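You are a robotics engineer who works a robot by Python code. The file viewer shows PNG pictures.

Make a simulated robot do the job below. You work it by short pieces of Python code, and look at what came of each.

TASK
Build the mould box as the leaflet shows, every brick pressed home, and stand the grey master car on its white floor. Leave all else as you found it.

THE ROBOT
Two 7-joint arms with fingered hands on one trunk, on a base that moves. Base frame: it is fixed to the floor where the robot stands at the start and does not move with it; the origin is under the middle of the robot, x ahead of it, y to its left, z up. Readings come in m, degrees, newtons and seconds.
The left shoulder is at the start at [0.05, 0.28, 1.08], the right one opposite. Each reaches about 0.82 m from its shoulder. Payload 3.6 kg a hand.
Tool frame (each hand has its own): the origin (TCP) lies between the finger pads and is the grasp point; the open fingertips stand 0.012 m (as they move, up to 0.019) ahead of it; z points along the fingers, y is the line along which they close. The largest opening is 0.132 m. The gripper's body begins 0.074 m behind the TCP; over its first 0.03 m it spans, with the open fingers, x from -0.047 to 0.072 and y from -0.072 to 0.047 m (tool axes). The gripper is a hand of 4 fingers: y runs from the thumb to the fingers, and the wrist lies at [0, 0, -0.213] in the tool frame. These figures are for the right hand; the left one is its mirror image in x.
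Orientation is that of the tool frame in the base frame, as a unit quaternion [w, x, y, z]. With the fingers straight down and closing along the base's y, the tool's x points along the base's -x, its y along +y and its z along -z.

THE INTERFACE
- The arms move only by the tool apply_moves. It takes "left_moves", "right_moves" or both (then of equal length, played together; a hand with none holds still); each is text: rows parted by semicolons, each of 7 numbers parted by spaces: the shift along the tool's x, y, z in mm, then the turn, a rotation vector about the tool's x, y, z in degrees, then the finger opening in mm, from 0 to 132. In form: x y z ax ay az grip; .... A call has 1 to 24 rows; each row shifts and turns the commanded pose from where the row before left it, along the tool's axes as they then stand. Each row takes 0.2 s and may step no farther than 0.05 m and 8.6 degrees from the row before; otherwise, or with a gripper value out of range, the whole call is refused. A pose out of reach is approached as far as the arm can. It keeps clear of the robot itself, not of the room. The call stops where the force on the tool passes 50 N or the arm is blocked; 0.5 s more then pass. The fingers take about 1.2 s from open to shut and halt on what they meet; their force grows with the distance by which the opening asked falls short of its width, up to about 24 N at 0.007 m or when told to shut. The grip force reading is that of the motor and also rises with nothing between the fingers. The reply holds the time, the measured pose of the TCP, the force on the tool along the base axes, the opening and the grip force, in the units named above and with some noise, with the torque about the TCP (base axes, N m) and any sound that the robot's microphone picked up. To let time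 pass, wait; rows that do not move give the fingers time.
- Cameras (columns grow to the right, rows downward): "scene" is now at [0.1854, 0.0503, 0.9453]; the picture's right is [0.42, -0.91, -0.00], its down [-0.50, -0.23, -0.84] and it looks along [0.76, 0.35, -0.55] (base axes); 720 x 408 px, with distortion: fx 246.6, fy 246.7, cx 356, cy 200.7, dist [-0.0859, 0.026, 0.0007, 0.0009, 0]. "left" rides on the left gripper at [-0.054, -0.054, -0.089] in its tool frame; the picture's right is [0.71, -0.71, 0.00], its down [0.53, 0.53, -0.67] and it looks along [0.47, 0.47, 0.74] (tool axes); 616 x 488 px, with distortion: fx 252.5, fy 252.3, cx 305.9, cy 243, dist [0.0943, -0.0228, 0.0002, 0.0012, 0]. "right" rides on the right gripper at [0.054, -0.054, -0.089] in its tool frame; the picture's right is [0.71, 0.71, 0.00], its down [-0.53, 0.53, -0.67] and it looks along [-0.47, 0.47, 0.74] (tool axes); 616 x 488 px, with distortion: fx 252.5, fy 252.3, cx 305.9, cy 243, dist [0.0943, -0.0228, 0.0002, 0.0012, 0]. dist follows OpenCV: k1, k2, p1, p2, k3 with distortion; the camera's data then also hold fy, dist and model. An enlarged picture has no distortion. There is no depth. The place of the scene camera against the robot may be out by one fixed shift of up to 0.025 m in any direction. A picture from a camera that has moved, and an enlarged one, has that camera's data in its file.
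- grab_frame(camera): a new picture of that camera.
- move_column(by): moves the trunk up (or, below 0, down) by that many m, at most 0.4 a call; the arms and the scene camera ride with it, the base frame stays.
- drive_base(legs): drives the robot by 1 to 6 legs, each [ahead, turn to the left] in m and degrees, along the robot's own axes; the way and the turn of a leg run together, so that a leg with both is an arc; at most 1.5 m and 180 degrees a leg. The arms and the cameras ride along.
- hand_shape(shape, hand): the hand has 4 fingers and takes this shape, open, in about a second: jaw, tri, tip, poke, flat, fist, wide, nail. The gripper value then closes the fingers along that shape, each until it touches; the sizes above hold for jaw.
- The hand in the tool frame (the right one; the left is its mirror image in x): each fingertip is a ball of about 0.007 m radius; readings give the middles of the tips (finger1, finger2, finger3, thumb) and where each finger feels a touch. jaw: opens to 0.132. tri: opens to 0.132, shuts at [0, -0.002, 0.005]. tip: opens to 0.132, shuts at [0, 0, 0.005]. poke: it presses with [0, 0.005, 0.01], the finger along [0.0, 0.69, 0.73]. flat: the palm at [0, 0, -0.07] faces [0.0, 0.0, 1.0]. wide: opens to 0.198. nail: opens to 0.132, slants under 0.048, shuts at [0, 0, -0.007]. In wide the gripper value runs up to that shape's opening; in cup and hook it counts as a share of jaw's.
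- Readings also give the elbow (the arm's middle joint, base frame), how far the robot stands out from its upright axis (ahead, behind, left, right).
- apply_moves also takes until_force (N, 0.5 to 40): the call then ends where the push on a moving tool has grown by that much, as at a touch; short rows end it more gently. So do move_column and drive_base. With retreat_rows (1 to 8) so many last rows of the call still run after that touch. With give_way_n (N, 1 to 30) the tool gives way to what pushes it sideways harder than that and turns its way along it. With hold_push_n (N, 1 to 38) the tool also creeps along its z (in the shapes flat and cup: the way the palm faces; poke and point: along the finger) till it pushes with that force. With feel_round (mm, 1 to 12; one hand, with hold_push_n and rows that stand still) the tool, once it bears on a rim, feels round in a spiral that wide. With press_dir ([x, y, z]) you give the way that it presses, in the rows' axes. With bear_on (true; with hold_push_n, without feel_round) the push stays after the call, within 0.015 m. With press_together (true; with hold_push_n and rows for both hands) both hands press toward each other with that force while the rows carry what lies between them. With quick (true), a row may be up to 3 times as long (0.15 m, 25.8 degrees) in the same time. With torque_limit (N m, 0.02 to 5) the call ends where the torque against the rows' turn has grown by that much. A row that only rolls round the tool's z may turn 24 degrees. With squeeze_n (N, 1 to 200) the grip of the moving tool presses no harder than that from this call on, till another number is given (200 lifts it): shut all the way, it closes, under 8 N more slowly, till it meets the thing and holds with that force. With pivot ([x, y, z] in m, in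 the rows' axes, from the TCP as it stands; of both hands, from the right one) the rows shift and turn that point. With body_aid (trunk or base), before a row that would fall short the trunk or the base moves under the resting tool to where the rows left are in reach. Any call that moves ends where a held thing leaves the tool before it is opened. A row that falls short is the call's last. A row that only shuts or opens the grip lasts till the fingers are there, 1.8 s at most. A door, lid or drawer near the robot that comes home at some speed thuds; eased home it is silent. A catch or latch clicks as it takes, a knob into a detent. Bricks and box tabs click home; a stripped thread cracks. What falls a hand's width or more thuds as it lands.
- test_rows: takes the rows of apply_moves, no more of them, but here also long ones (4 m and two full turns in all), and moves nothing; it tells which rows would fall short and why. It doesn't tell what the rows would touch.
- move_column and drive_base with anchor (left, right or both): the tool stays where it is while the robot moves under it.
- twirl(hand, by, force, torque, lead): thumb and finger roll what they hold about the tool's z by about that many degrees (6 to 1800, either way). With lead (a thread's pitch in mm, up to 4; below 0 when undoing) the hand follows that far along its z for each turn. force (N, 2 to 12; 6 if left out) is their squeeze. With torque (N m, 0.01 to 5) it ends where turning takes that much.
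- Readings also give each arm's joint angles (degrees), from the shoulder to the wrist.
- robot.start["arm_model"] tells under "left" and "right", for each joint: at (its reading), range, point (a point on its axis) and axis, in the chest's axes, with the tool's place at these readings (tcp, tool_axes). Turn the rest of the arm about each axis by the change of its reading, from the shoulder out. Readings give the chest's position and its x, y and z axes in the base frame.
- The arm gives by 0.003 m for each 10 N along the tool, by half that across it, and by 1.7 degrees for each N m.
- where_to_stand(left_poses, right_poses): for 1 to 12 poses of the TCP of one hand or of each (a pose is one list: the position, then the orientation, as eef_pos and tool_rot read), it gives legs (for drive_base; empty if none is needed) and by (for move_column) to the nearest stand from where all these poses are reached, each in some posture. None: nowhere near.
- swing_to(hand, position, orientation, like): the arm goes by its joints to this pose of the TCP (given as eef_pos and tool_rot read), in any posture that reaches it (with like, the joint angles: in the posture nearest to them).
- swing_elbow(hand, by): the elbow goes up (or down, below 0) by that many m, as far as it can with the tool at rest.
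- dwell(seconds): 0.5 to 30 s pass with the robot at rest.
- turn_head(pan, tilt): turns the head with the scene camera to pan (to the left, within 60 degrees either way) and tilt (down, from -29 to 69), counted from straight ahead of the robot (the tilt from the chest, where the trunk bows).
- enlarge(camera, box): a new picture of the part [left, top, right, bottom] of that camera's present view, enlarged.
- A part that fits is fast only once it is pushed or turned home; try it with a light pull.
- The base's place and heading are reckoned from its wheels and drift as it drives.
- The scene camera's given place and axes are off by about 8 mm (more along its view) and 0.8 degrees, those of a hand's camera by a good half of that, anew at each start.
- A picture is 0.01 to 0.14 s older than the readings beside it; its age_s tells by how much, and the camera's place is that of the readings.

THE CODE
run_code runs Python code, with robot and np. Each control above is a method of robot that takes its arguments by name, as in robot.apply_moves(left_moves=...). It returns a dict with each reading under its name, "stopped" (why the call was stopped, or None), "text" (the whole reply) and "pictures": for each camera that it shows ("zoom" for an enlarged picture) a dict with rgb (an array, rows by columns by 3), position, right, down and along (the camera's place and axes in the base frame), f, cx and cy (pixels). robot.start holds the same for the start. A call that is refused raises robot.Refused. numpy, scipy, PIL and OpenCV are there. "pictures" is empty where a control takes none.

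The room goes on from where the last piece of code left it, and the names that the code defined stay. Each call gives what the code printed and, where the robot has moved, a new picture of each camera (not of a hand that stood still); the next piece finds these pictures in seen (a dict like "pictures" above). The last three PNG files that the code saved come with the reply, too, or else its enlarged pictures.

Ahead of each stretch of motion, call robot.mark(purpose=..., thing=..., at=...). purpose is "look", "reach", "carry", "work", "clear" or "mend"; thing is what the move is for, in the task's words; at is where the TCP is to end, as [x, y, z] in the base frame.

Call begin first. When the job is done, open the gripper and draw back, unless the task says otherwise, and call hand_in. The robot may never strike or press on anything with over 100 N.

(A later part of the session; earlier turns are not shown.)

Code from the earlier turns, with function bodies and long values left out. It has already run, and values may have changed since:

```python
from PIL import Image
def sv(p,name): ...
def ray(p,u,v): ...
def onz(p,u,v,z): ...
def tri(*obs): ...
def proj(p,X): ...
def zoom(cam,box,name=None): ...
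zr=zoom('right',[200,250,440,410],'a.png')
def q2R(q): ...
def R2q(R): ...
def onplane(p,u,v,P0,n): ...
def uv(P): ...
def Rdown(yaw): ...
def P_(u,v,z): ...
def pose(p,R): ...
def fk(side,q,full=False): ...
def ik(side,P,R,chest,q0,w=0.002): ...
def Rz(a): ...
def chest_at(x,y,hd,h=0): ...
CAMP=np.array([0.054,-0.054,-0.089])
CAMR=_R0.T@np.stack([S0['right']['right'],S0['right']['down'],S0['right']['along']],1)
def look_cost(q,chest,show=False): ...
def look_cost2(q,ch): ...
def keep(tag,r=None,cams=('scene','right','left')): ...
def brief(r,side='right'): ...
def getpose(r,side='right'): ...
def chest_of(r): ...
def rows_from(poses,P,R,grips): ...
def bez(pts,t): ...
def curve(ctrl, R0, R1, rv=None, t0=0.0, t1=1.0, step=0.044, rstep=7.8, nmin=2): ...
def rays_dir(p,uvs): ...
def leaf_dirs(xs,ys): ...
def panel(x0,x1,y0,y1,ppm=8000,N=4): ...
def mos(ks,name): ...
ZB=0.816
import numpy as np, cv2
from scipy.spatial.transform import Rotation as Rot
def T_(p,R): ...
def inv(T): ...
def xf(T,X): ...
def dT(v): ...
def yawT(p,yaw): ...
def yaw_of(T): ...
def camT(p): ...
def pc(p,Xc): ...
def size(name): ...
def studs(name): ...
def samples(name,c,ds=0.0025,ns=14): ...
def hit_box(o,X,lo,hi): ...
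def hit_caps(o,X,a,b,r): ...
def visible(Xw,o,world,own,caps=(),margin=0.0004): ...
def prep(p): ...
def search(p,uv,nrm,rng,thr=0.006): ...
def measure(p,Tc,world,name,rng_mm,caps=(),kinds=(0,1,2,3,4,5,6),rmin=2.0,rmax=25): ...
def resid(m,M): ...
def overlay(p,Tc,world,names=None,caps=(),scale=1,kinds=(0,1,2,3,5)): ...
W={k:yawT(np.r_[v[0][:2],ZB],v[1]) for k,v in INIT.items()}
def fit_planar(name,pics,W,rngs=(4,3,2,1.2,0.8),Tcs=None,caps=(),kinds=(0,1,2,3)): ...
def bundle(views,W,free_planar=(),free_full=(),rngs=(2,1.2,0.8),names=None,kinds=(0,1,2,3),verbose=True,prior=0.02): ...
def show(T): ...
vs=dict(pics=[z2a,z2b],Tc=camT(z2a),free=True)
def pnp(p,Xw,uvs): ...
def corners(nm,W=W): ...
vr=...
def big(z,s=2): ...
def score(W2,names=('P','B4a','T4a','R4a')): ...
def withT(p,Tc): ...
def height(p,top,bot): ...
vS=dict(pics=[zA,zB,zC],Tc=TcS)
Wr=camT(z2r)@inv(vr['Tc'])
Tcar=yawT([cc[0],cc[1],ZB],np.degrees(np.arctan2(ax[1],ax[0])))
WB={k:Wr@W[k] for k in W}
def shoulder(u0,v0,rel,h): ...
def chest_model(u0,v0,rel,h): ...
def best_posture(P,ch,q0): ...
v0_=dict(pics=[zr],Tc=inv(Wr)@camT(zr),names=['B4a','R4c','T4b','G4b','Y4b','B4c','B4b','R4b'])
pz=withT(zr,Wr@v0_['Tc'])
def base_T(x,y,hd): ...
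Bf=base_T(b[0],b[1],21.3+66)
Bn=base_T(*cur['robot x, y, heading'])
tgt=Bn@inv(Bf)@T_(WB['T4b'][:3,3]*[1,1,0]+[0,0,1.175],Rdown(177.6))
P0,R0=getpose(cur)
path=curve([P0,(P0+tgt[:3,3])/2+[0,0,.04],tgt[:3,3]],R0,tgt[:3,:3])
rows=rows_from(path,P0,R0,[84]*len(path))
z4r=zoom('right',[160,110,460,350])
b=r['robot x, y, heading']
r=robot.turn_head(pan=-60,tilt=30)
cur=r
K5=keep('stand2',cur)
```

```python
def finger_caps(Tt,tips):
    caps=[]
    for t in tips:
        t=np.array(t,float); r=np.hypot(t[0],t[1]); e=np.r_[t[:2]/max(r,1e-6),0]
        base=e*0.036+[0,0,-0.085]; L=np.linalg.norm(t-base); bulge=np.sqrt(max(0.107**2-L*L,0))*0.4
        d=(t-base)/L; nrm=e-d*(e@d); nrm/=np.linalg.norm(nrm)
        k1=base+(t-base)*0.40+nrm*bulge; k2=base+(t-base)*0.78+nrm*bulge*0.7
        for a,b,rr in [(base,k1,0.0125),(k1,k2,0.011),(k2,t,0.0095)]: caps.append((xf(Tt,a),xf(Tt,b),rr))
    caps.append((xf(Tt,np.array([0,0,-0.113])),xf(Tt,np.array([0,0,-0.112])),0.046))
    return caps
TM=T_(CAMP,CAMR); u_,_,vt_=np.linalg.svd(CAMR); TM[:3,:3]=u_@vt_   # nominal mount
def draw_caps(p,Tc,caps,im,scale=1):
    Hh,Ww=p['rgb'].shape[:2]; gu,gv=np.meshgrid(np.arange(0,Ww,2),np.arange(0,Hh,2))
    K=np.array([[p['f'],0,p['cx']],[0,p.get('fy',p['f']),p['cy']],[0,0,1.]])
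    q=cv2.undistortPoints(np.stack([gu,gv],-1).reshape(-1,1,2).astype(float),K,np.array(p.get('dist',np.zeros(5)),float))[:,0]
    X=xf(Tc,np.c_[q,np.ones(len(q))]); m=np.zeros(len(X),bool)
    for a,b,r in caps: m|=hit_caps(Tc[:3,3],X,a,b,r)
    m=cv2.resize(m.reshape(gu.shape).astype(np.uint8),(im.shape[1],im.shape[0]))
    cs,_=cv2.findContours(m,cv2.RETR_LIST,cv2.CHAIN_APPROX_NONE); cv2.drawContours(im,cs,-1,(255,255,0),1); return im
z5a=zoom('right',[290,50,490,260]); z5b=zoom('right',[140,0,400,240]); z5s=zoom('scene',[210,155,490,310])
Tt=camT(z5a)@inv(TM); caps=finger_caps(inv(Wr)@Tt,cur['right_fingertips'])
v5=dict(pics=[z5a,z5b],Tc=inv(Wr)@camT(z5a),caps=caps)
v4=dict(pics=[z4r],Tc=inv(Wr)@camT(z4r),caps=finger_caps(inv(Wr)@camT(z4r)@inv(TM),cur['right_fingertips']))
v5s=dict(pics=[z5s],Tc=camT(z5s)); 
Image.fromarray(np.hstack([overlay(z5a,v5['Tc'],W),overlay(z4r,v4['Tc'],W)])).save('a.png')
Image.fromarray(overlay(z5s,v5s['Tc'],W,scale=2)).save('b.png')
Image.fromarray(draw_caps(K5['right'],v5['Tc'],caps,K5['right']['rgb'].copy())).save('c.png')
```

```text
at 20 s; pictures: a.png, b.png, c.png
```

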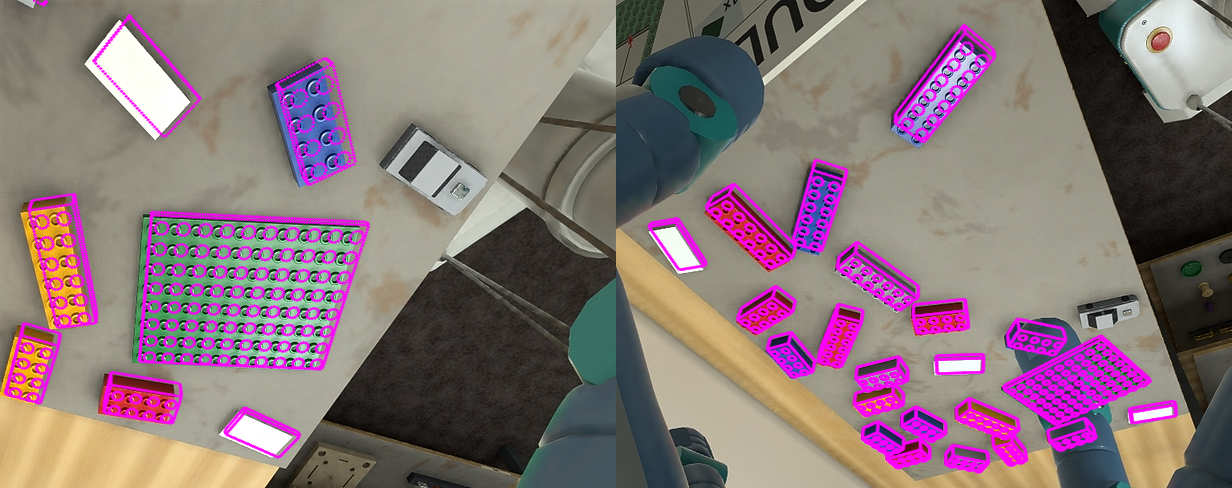

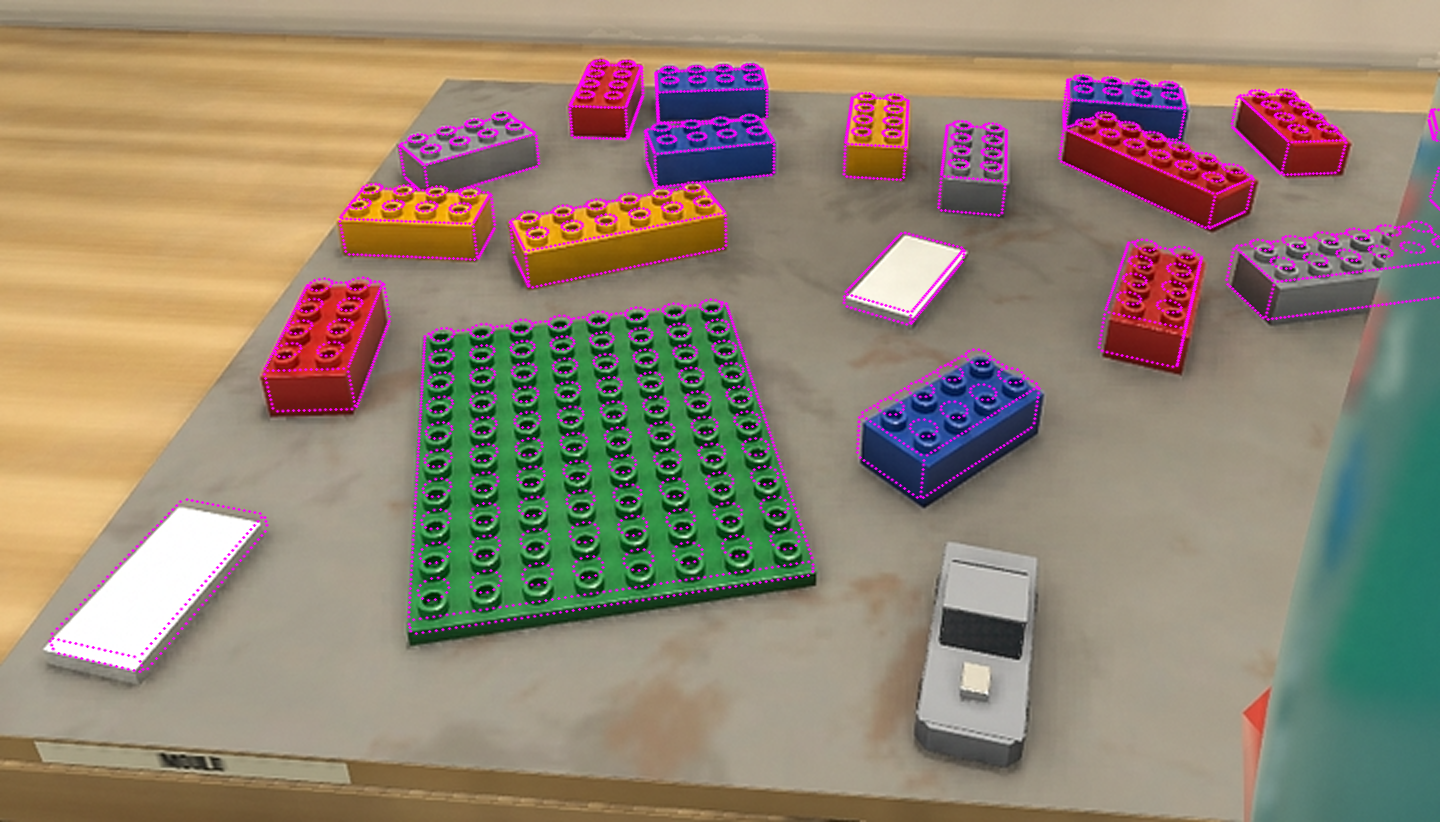

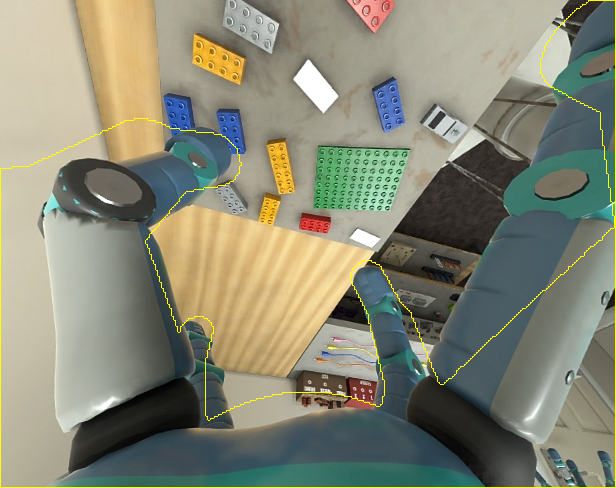

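```python
v5s['names']=[k for k in W if k not in('G6','T4c','R6b','B6a','B6b')]
bundle([v5,v4,v5s],W,rngs=(9,6,4,2.5,1.5,1.0))
VIEWS=[vs,vr,vS,v0_,v5,v4,v5s]
bundle(VIEWS,W,free_planar=[k for k in W if k!='P'],rngs=(2.5,1.4,1.0,.8),kinds=(0,1,2,3,4,6))
for nm,v in zip('s r S 0 5 4 5s'.split(),VIEWS):
    D=camT(v['pics'][0])@inv(v['Tc']); print(nm,show(D@W['P']), 'in cam',show(inv(camT(v['pics'][0]))@Wr@v['Tc']))
Image.fromarray(np.hstack([overlay(z5a,v5['Tc'],W,kinds=(0,1,2)),overlay(z4r,v4['Tc'],W,kinds=(0,1,2))])).save('a.png')
Image.fromarray(overlay(z5a,v5['Tc'],W,scale=2.5)).save('b.png')
W5=camT(z5a)@inv(v5['Tc'])
WB={k:W5@W[k] for k in W}
tg={k:WB[k][:3,3]*[1,1,0]+[0,0,0.812+0.02] for k in ['T4c','R4b','B4b','B4d','B6a','B4a','G4a','R4d']}
tg['car']=(W5@Tcar)[:3,3]+[0,0,.02]
tg['pNR']=xf(WB['P'],np.array([-.064,-.032,.03])); tg['pNRhi']=xf(WB['P'],np.array([-.064,-.032,.10]))
cu=uv(np.array(cur['chest position']))
for h in (0.05,0.08,0.11,0.15):
    ch=chest_model(cu[0],cu[1],64.7,h); s=''
    for k,P in tg.items():
        q,e,m,j,el,yw=best_posture(P,ch,np.array([50,70,-40,80,90,-90,0.]))
        s+=' %s:%.0f%s'%(k,q[3],'' if e<0.001 else '(%.0f)'%(e*1e3))
    print(h,s)
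```

```text
fit px: {'R4a': (0.45, 529), 'Y4a': (0.66, 660), 'Y6': (0.38, 933), 'G4b': (0.41, 475), 'T4b': (0.23, 443), 'B4a': (0.2, 557), 'T4a': (0.14, 399), 'P': (0.88, 2959), 'G4a': (0.31, 483), 'R4b': (0.31, 341), 'B4b': (0.36, 498), 'B4c': (0.43, 510), 'Y4b': (0.34, 477), 'R4c': (0.43, 396), 'G6': (0.31, 242), 'R6a': (0.45, 468), 'B4d': (0.36, 322), 'R4d': (0.31, 349), 'T4c': (0.18, 116), 'R6b': (0.47, 244), 'B6b': (0.2, 204), 'B6a': (0.19, 255)}
fit px: {'R4a': (0.36, 1706), 'Y4a': (0.35, 1912), 'Y6': (0.27, 2270), 'G4a': (0.33, 1552), 'R4b': (0.44, 1221), 'B4b': (0.41, 1469), 'B4c': (0.37, 1556), 'Y4b': (0.4, 1763), 'G4b': (0.41, 1853), 'T4b': (0.17, 808), 'B4a': (0.28, 2265), 'T4a': (0.23, 743), 'P': (0.41, 17588), 'R4c': (0.41, 1952), 'R6a': (0.39, 1605), 'B4d': (0.46, 1067), 'G6': (0.29, 923), 'R4d': (0.43, 958), 'T4c': (0.21, 233), 'R6b': (0.43, 899), 'B6b': (0.37, 875), 'B6a': (0.34, 936)}
s ([571.4, 376.0, 819.6], [0.52, -0.44, 37.64]) in cam ([10.5, 4.7, -10.8], [-0.59, -0.59, -0.8])
r ([555.7, 363.8, 813.4], [0.06, 0.11, 38.43]) in cam ([-0.7, 0.3, 0.2], [0.08, 0.09, 0.02])
S ([571.2, 375.8, 819.6], [0.55, -0.59, 37.64]) in cam ([10.1, 3.3, -10.2], [-0.74, -0.58, -0.84])
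0 ([555.0, 368.3, 810.9], [-0.05, 0.24, 38.67]) in cam ([-2.4, -1.7, -3.6], [-0.06, -0.1, 0.19])
5 ([559.9, 369.0, 813.5], [-0.33, -0.01, 38.4]) in cam ([5.7, -4.7, -1.2], [-0.4, 0.1, 0.0])
4 ([559.8, 369.2, 810.6], [-0.16, 0.29, 38.63]) in cam ([5.2, -5.7, -5.5], [-0.19, -0.1, 0.12])
5s ([569.2, 375.2, 816.7], [0.36, -0.32, 37.45]) in cam ([9.3, 6.5, -11.5], [-0.56, -0.75, -0.75])
0.05  T4c:41 R4b:19 B4b:36 B4d:62 B6a:129 B4a:134 G4a:50 R4d:70 car:143(21) pNR:138 pNRhi:141
0.08  T4c:37 R4b:11(3) B4b:29 B4d:59 B6a:127 B4a:132 G4a:45 R4d:67 car:143(13) pNR:136 pNRhi:140
0.11  T4c:32 R4b:11(7) B4b:12 B4d:55 B6a:124 B4a:130 G4a:39 R4d:64 car:143(4) pNR:132 pNRhi:138
0.15  T4c:13 R4b:11(14) B4b:11(7) B4d:49 B6a:120 B4a:125 G4a:23 R4d:58 car:139 pNR:127 pNRhi:135
at 20 s; pictures: a.png, b.png
```

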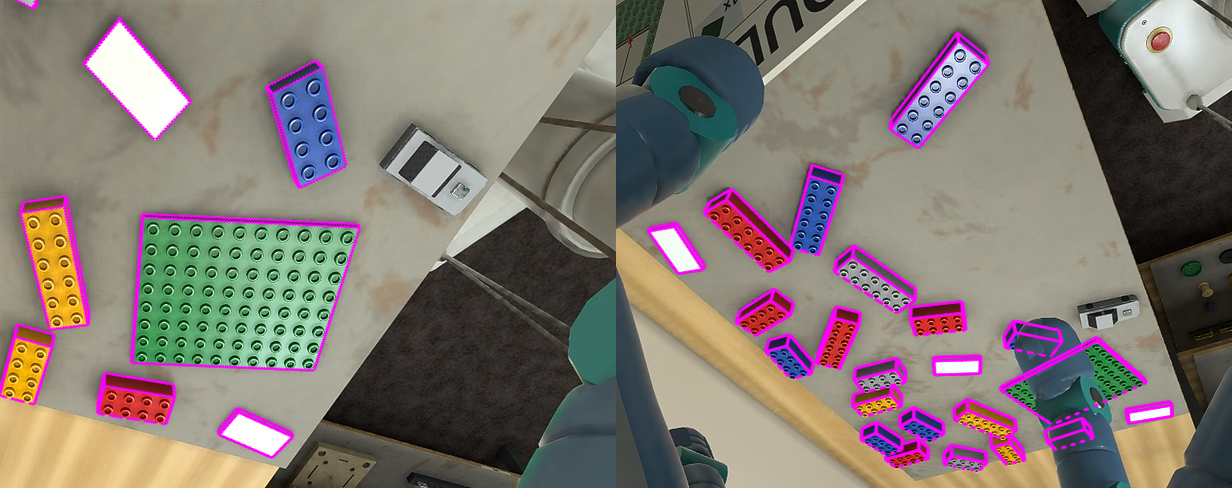

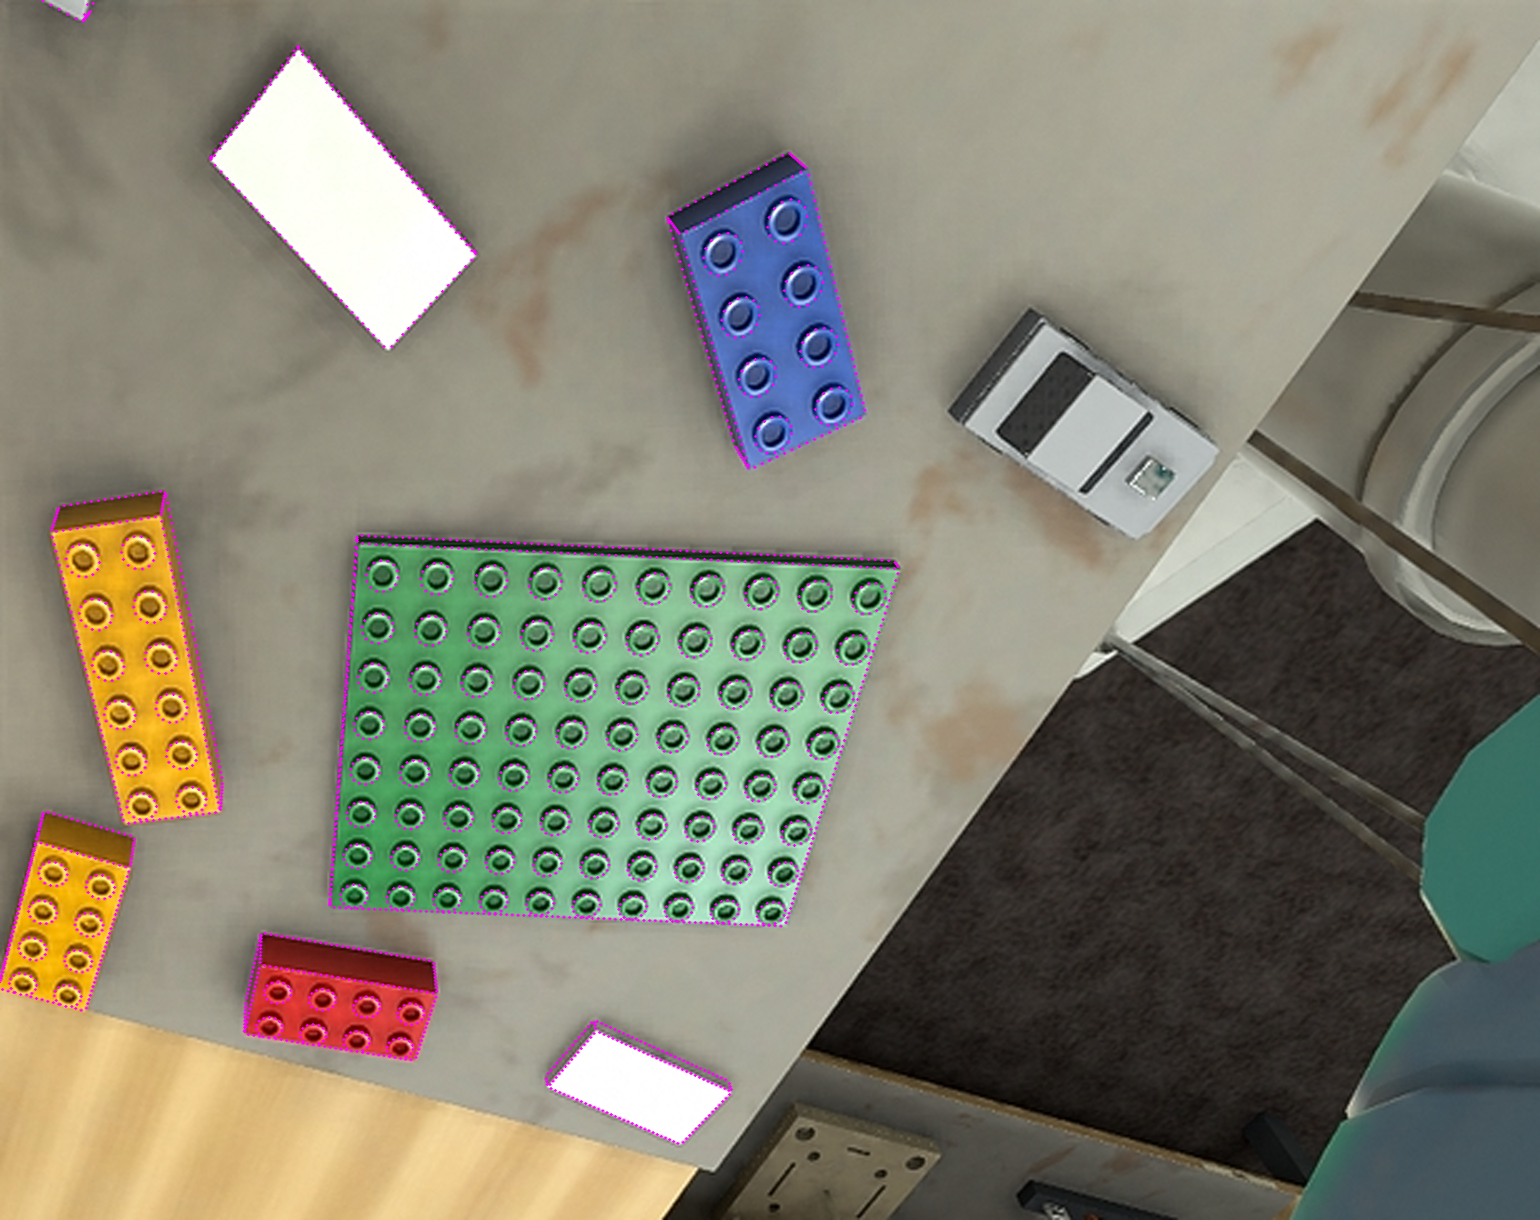

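```python
def level(G,about):
    p=xf(G,about); yaw=yaw_of(G); R=Rz(yaw); return T_(p-R@about,R)
G=level(W5,W['P'][:3,3]); G[2,3]=0.812-ZB; E=np.eye(4)
OBS=[]
def readT(r): return T_(*getpose(r))
class St: pass
S=St(); S.cmd=None; S.grip=132; S.r=cur; S.held=None
def cam_tool(r=None):
    p=robot.grab_frame(camera='right')['pictures']['right']; return camT(p)@inv(TM)
def play(poses,grips,**kw):
    """poses: base-frame (p,R) list, from the tracked commanded pose"""
    if np.isscalar(grips): grips=[grips]*len(poses)
    rows=rows_from(poses,S.cmd[:3,3],S.cmd[:3,:3],grips)
    r=robot.apply_moves(right_moves=rows,**kw); S.r=r; S.grip=grips[-1]
    if r['stopped'] or 'hold_push_n' in kw or 'give_way_n' in kw: S.cmd=cam_tool()
    else: S.cmd=T_(*poses[-1])
    ex=[l for l in r['text'].split('\n') if not any(l.startswith(a) for a in ('left_','right_eef','right_tool','right_wrist','right_opening','right_grip','right_shape','right_fingertips','right_joint','right_elbow','trunk','robot x','stands','chest','head','time'))]
    P,R=getpose(r)
    print('t %.1f'%r['time'],'pos',r['right_eef_pos'],'off',np.round((P-poses[-1][0])*1e3,1),'F',r['right_wrist_force'],'Tq',r['right_wrist_torque'],'open',r['right_opening'],'grip',r['right_grip_force'],'q',np.round(r['right_joint angles']).astype(int).tolist(),'|',ex)
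    return r
def mark(purpose,thing,p): robot.mark(purpose=purpose,thing=thing,at=[round(float(x),4) for x in p])
Tg=G@W['T4b']
mark('reach','white tile',Tg[:3,3]+[0,0,0.012])
r=robot.hand_shape(shape='jaw',hand='right')
r=robot.move_column(by=-0.085); brief(r); print(r['chest position'],r['chest axes'])
S.cmd=cam_tool(); S.r=r; print(show(S.cmd),show(readT(r)))
K6=keep('lowered',r,cams=('scene','right'))
Rg=Rdown(yaw_of(Tg)+180); Ph=Tg[:3,3]+[0,0,0.055]
path=curve([S.cmd[:3,3],Ph+[0,0,0.08],Ph],S.cmd[:3,:3],Rg)
r=play(path,list(np.linspace(132,80,len(path)+1)[1:])); print(r['right_fingertips'])
```

```text
t 22.4 stopped None pos [0.7402, 0.3058, 1.0889] rot [0.003, -0.681, 0.732, 0.001] F [-0.4, 0.1, -0.3] open 0.1318 grip 0.2 q [49.4, 121.6, -44.1, 105.1, 117.4, -89.7, -84.4]
[0.1648, 0.0476, 1.1395] [[0.0718, 0.9969, -0.032], [-0.9974, 0.0719, 0.0], [0.0023, 0.0319, 0.9995]]
([740.6, 305.8, 1088.7], [-122.56, 131.4, 0.18]) ([740.2, 305.8, 1088.9], [-122.37, 131.54, 0.18])
t 24.4 pos [0.7203, 0.3087, 0.8656] off [-1.9  1.  -1.4] F [-0.4, 0.4, 0.2] Tq [0.0, 0.03, 0.01] open 0.0836 grip 7.9 q [34, 108, -60, 114, 97, -58, -74] | ["right joints allow a turn about the tool's z of: [240.0, -90.0]"]
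[[0.0478, 0.0005, 0.0054], [-0.0004, 0.0465, 0.0052], [-0.0473, 0.0004, 0.0056], [-0.0006, -0.0473, 0.0058]]
at 24 s; pictures: scene, right, left
```

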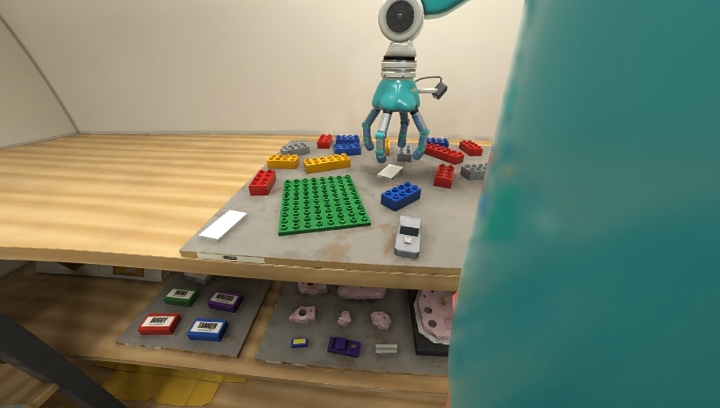

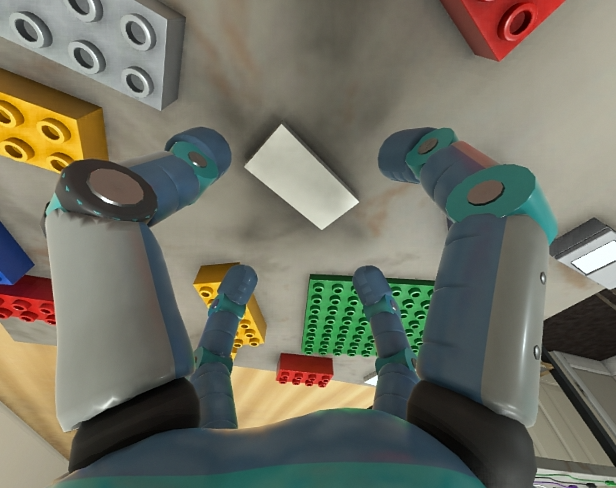

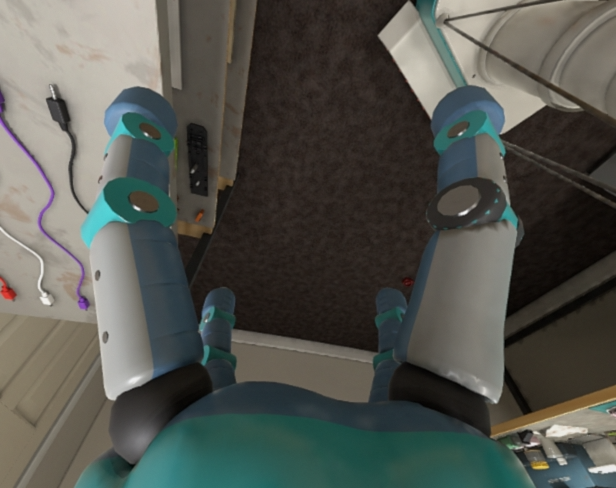

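```python
def grab(cam='right'): return robot.grab_frame(camera=cam)['pictures'][cam]
def mount(): return TM@E
def localize(names=None,boxes=None,free=(),held=None,rngs=(4,2.5,1.4,0.8,0.5),Tc=None,verbose=True,record=True,tips=None):
    full=grab('right'); rep=camT(full)
    Tc=inv(G)@rep@E if Tc is None else Tc
    boxes=boxes or [[150,60,460,305],[150,200,460,445],[0,0,330,260],[290,0,616,260]]
    pics=[zoom('right',b) for b in boxes]
    caps=finger_caps(Tc@inv(mount()),tips or S.r['right_fingertips'])
    v=dict(pics=pics,Tc=Tc,caps=caps,rep=rep,full=full)
    if names: v['names']=names
    bundle([v],W,rngs=rngs[:-2],verbose=False)
    bundle([v],W,free_planar=free,rngs=rngs[-3:],kinds=(0,1,2,3,4,6),verbose=verbose)
    if record: OBS.append((rep,v['Tc'].copy()))
    if verbose: print('vision - prediction (board frame, mm/deg):',show(T_((v['Tc']@inv(mount()))[:3,3]-(inv(G)@rep@inv(TM))[:3,3],v['Tc'][:3,:3]@(inv(G)@rep@E)[:3,:3].T)))
    return v
def pics_out(v,name,k=(0,1),scale=1.3,kinds=(0,1,2,3)):
    Image.fromarray(np.hstack([overlay(v['pics'][i],v['Tc'],W,caps=v['caps'],scale=scale,kinds=kinds) for i in k])).save(name)
OBS.append((camT(z5a),v5['Tc'].copy()))
old=W['T4b'].copy()
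v7=localize(free=['T4b']); print(show(inv(old)@W['T4b']))
pics_out(v7,'a.png'); pics_out(v7,'b.png',k=(2,3))
zh=zoom('scene',[340,60,460,190]); Image.fromarray(big(zh)).save('c.png')
print('tile in tool',show(inv(v7['Tc']@inv(mount()))@W['T4b']))
print(show(cam_tool()),show(S.cmd))
```

```text
fit px: {'Y6': (0.25, 253), 'G4b': (0.46, 211), 'T4b': (0.11, 292), 'B4a': (1.02, 16), 'P': (0.51, 1404), 'R4a': (0.35, 308), 'T4a': (0.59, 31), 'Y4b': (0.46, 141), 'R4c': (0.49, 64)}
vision - prediction (board frame, mm/deg): ([1.3, -1.8, -3.1], [0.39, 0.08, -0.17])
([0.2, -0.0, 0.0], [0.0, 0.0, 0.03])
tile in tool ([0.7, -2.2, 50.4], [127.1, -127.16, -0.28])
([719.0, 310.0, 865.6], [-124.52, 129.96, -0.27]) ([722.2, 307.7, 867.0], [124.34, -130.15, -0.0])
at 24 s; pictures: a.png, b.png, c.png
```

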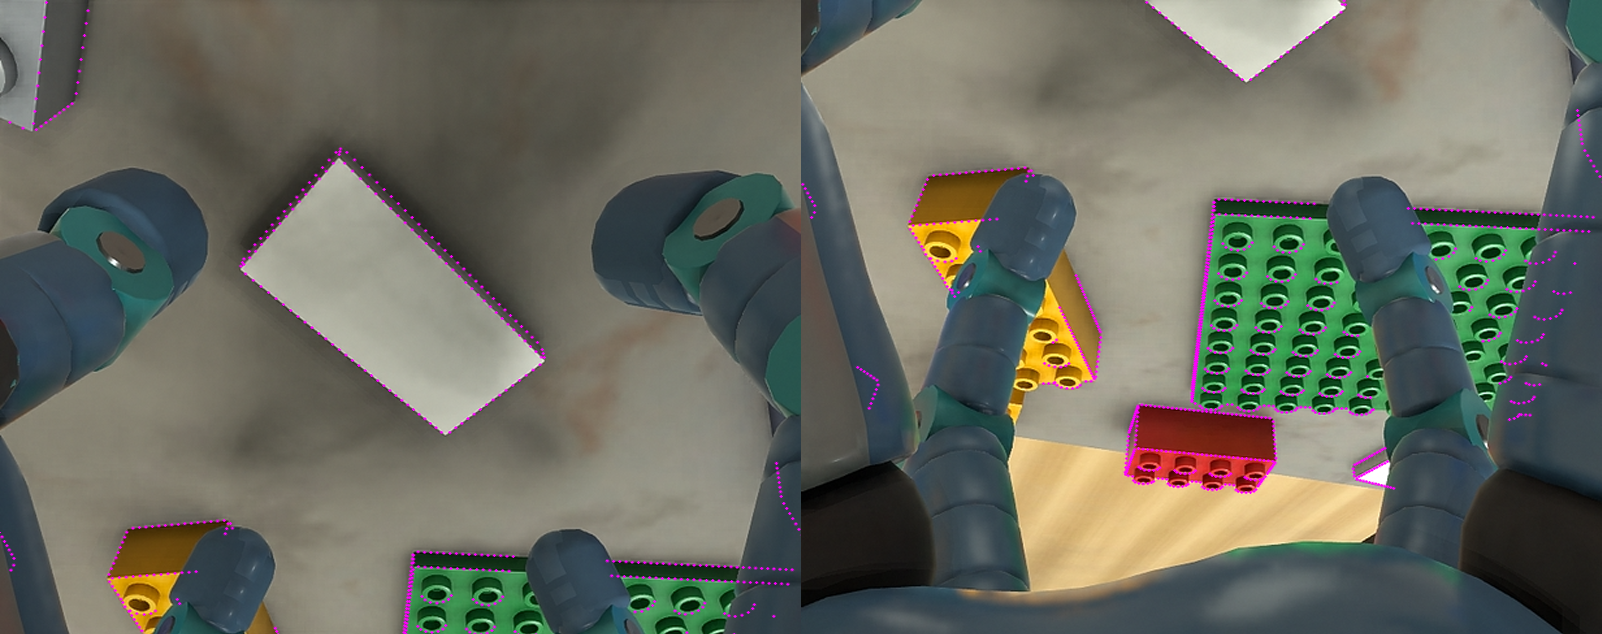

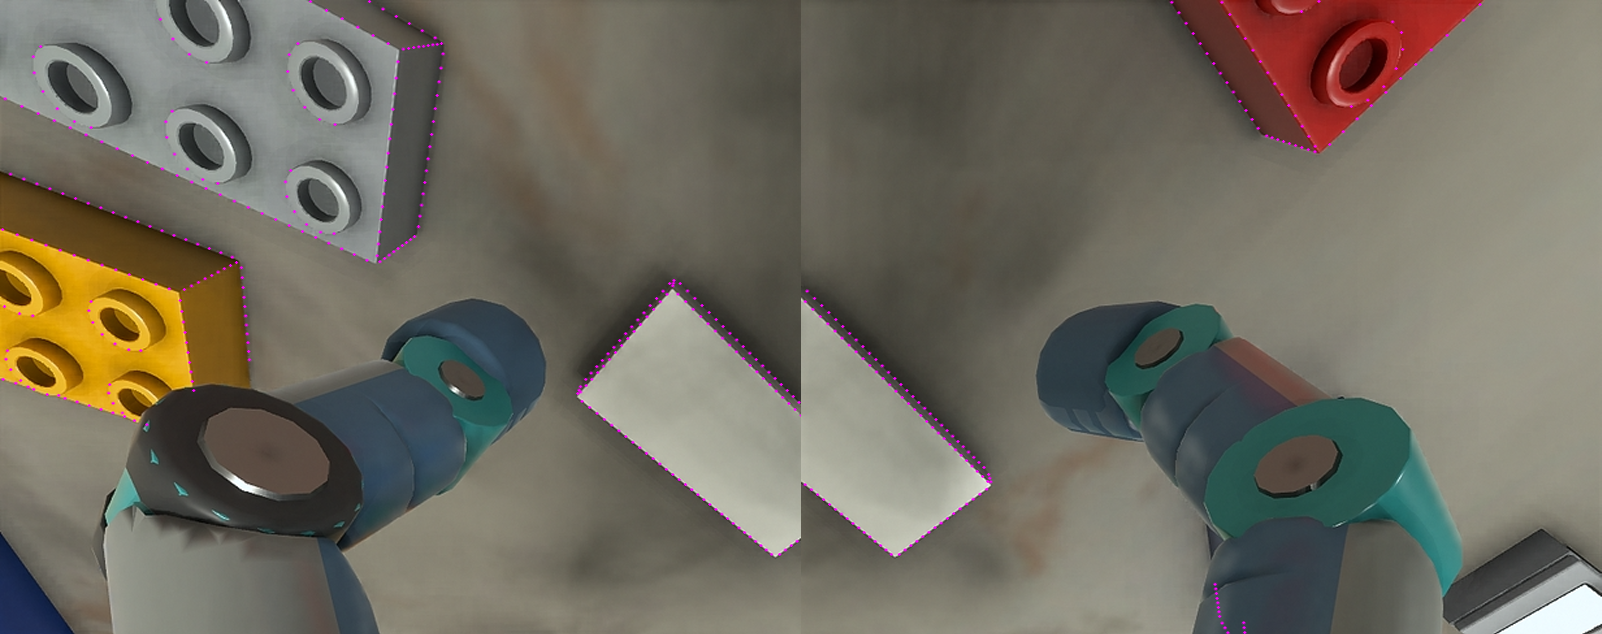

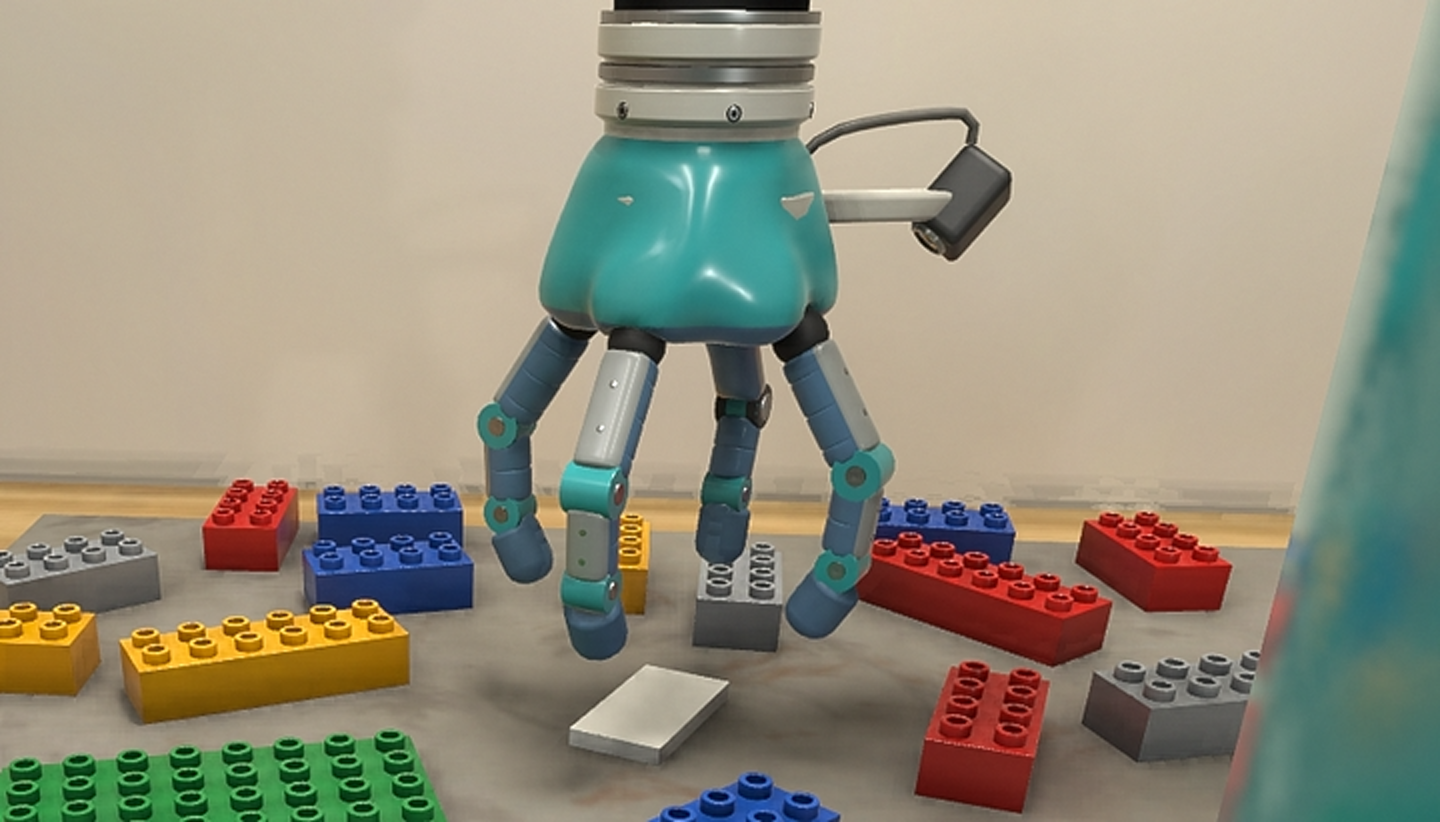

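```python
def ball_outline(p,Tc_tool,c,r=0.007,n=48):
    cc=xf(inv(Tc_tool),np.array(c,float)); d=cc/np.linalg.norm(cc); a=np.cross(d,[0,1,0]);a/=np.linalg.norm(a);b=np.cross(d,a)
    t=np.linspace(0,2*np.pi,n,endpoint=False); rr=r/np.sqrt(1-(r/np.linalg.norm(cc))**2)
    return pc(p,cc+rr*(np.cos(t)[:,None]*a+np.sin(t)[:,None]*b))
tips0=[[0.047,0,0.005],[0,0.047,0.005],[-0.047,0,0.005],[0,-0.047,0.005]]
ims=[];TZ=[]
full=grab()
for c in tips0:
    u,v=pc(full,xf(inv(TM),np.array([c])))[0]; z=zoom('right',[int(u-52),int(v-41),int(u+52),int(v+41)]); TZ.append(z)
    im=z['rgb'].copy()
    for q in ball_outline(z,TM,c): cv2.circle(im,(int(q[0]),int(q[1])),1,(255,255,0),-1)
    ims.append(im)
Image.fromarray(np.vstack([np.hstack(ims[:2]),np.hstack(ims[2:])])).save('a.png')
```

```text
at 24 s; pictures: a.png
```

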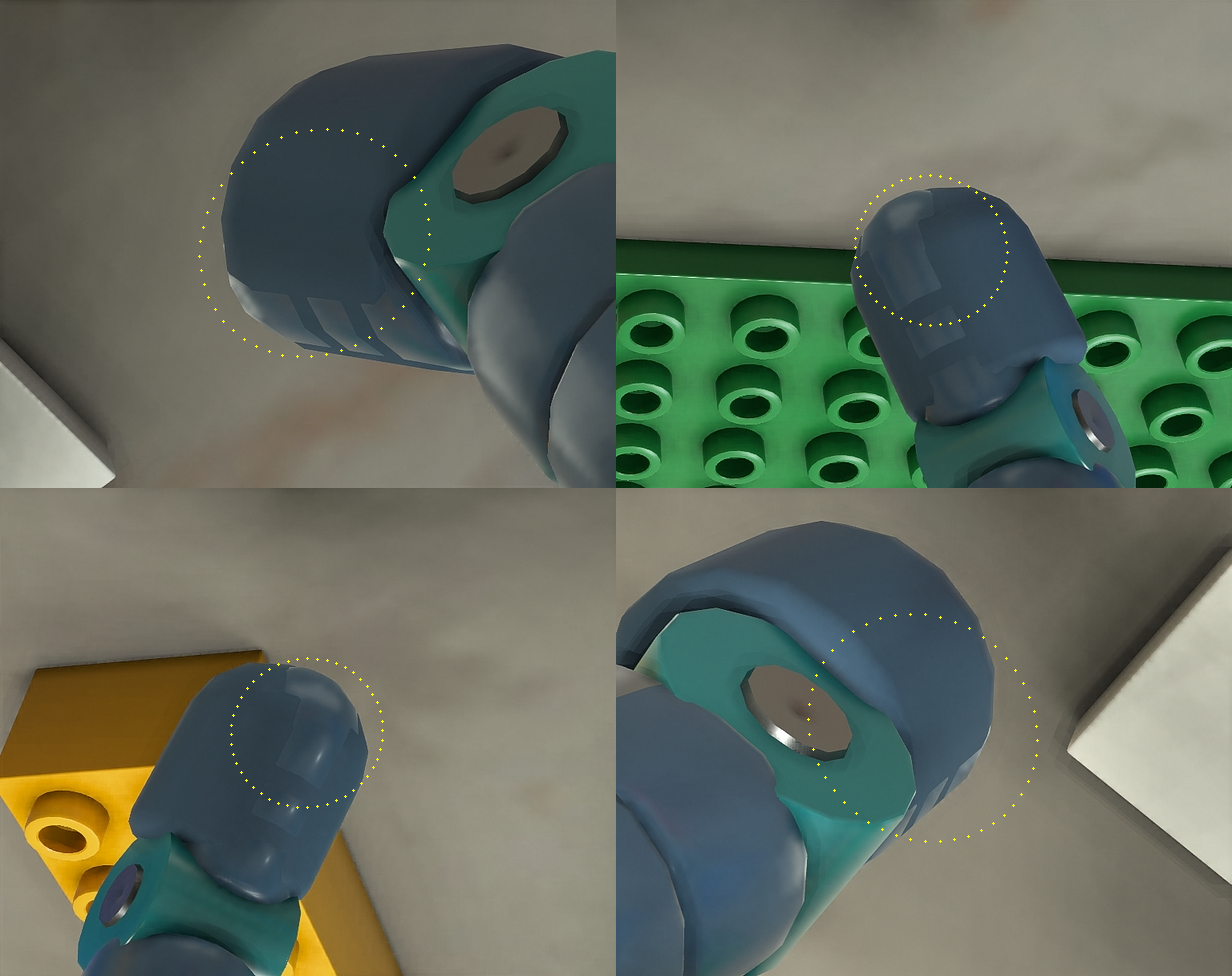

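```python
def tool_now(v): return v['Tc']@inv(mount())
def to_cmd(v,Tt_board):
    """commanded pose that brings the tool from where vision sees it to Tt_board"""
    return S.cmd@inv(tool_now(v))@Tt_board
def PR(T): return (T[:3,3].copy(),T[:3,:3].copy())
def mix(Ta,Tb,t):
    return T_(Ta[:3,3]*(1-t)+Tb[:3,3]*t,Ta[:3,:3]@Rot.from_rotvec(Rot.from_matrix(Ta[:3,:3].T@Tb[:3,:3]).as_rotvec()*t).as_matrix())
def up(T,dz): T=T.copy(); T[2,3]+=dz; return T
Tt=T_(W['T4b'][:3,3]+[0,0,0.012],Rdown(yaw_of(W['T4b'])+180)); Tc_=to_cmd(v7,Tt)
poses=[PR(up(Tc_,dz)) for dz in (0.022,0.008,0.003,0.0,-0.003,-0.006)]
r=play(poses,78,until_force=3); print(r['right_fingertips'])
print([k for k in r if k not in robot.start]); 
v8=localize(); print('tile in tool',show(inv(tool_now(v8))@W['T4b'])); pics_out(v8,'a.png')
```

```text
t 27.1 pos [0.7231, 0.3072, 0.8244] off [-1.3  0.2  1.8] F [-0.5, -0.1, 3.2] Tq [-0.09, 0.06, -0.05] open 0.0777 grip 0.0 q [32, 104, -62, 111, 93, -55, -73] | ['right_touch: [[0.0464, 0.0006, 0.0128], [-0.0008, 0.0468, 0.0126], -, -]', "right joints allow a turn about the tool's z of: [240.0, -100.0]", "stopped in row 6 (right hand): the force on the tool changed by as much as was asked; the commanded pose now lies on the row's line, as far along as the tool got"]
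[[0.0448, 0.0003, 0.005], [0.0002, 0.0453, 0.0046], [-0.0459, 0.0001, 0.0045], [0.0, -0.0463, 0.0049]]
['right_touch', "right joints allow a turn about the tool's z of", 'stopped in row 6 (right hand)']
fit px: {'T4b': (0.21, 310), 'R4a': (0.36, 37), 'Y6': (0.37, 138), 'T4a': (0.85, 6), 'P': (0.32, 889), 'Y4b': (1.07, 18), 'G4b': (0.44, 116), 'R4c': (0.38, 59)}
vision - prediction (board frame, mm/deg): ([1.4, -0.3, -2.1], [0.33, -0.03, -0.06])
tile in tool ([-0.7, 1.1, 9.7], [127.36, -127.04, -0.14])
at 27 s; pictures: scene, right, a.png
```

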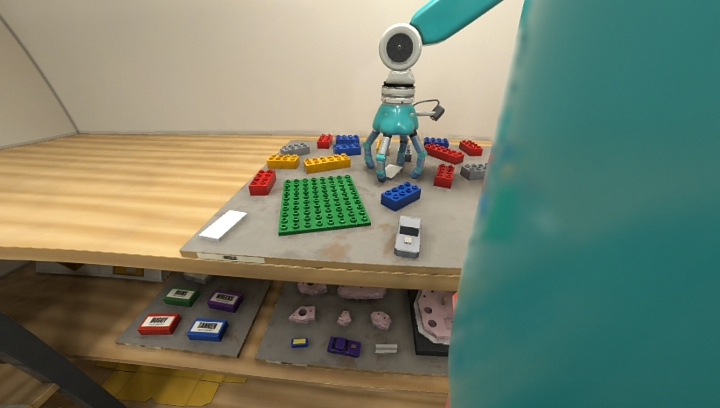

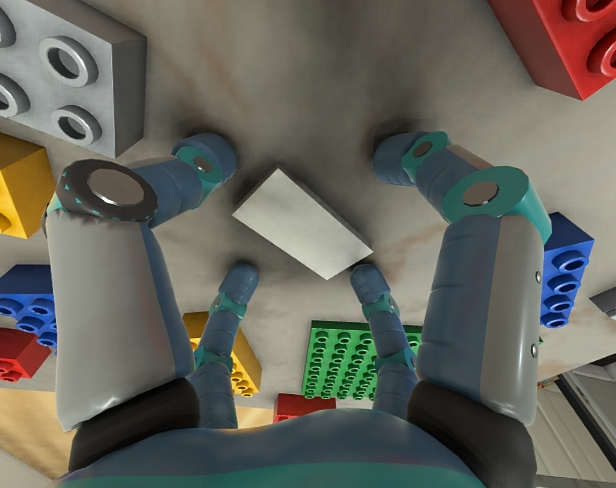

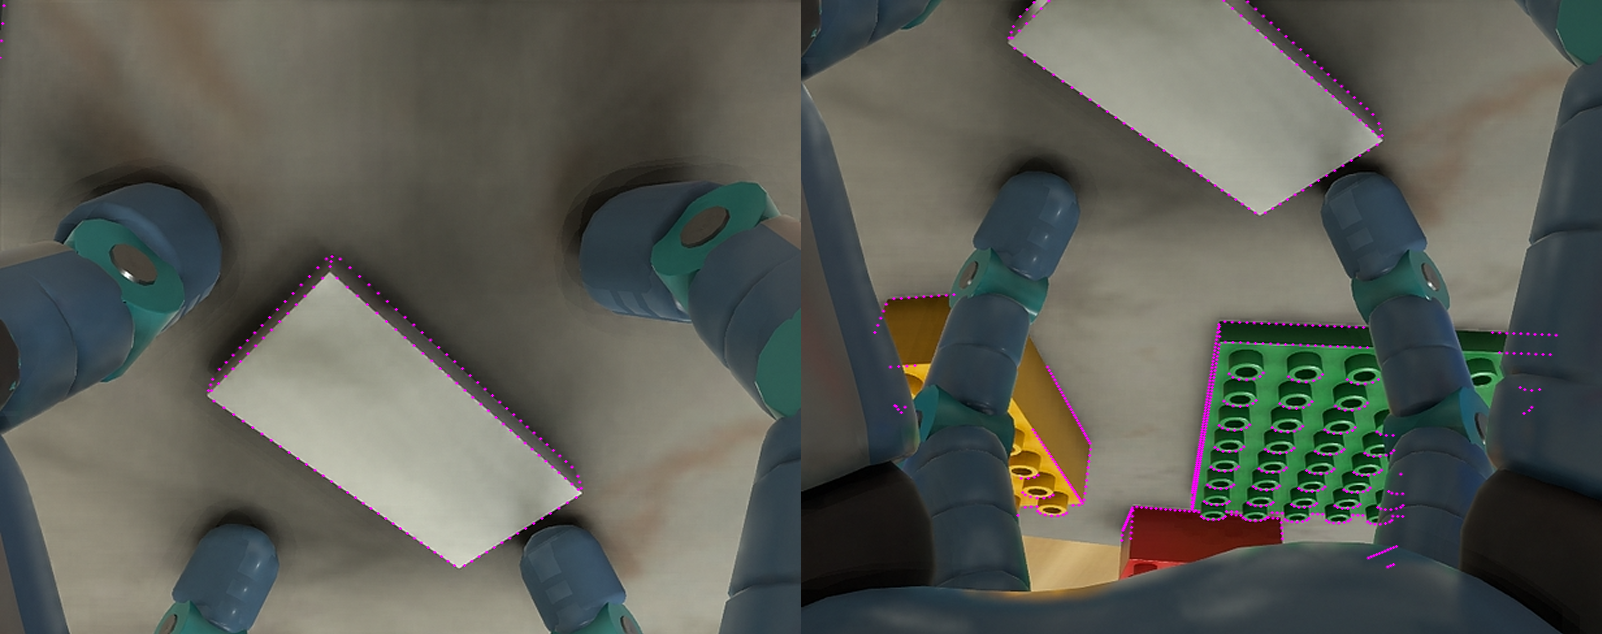

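```python
E=inv(TM)@T_([0,0,0.0022],np.eye(3))@TM
r=play([PR(S.cmd)],0,squeeze_n=12); print(r['right_fingertips'])
v9=localize(free=['T4b'],record=False); print('tile in tool',show(inv(tool_now(v9))@W['T4b'])); pics_out(v9,'a.png')
zh=zoom('scene',[350,120,450,195]); Image.fromarray(big(zh)).save('c.png')
```

```text
t 28.4 pos [0.7236, 0.3069, 0.8246] off [ 1.6 -0.2  0.8] F [-0.4, -0.1, 1.3] Tq [-0.04, 0.02, -0.03] open 0.0593 grip 0.0 q [32, 104, -62, 111, 93, -55, -73] | ['right_mean force: [-0.23, 0.05, 2.45]', 'right_touch: [[0.0318, -0.0001, 0.0128], [-0.0012, 0.0375, 0.0116], -, -]', "right joints allow a turn about the tool's z of: [240.0, -100.0]"]
[[0.0328, 0.0002, 0.0047], [0.0001, 0.0378, 0.005], [-0.0305, 0.0003, 0.0054], [0.0004, -0.038, 0.0049]]
fit px: {'T4b': (0.18, 236), 'R4a': (0.42, 37), 'Y6': (0.37, 75), 'T4a': (0.63, 3), 'P': (0.3, 829), 'Y4b': (0.82, 22), 'G4b': (0.46, 131), 'R4c': (0.48, 63)}
vision - prediction (board frame, mm/deg): ([1.3, -0.3, -0.1], [0.36, -0.05, -0.08])
tile in tool ([-0.6, 1.2, 12.0], [126.67, -127.8, -0.05])
at 28 s; pictures: scene, right, a.png, c.png
```

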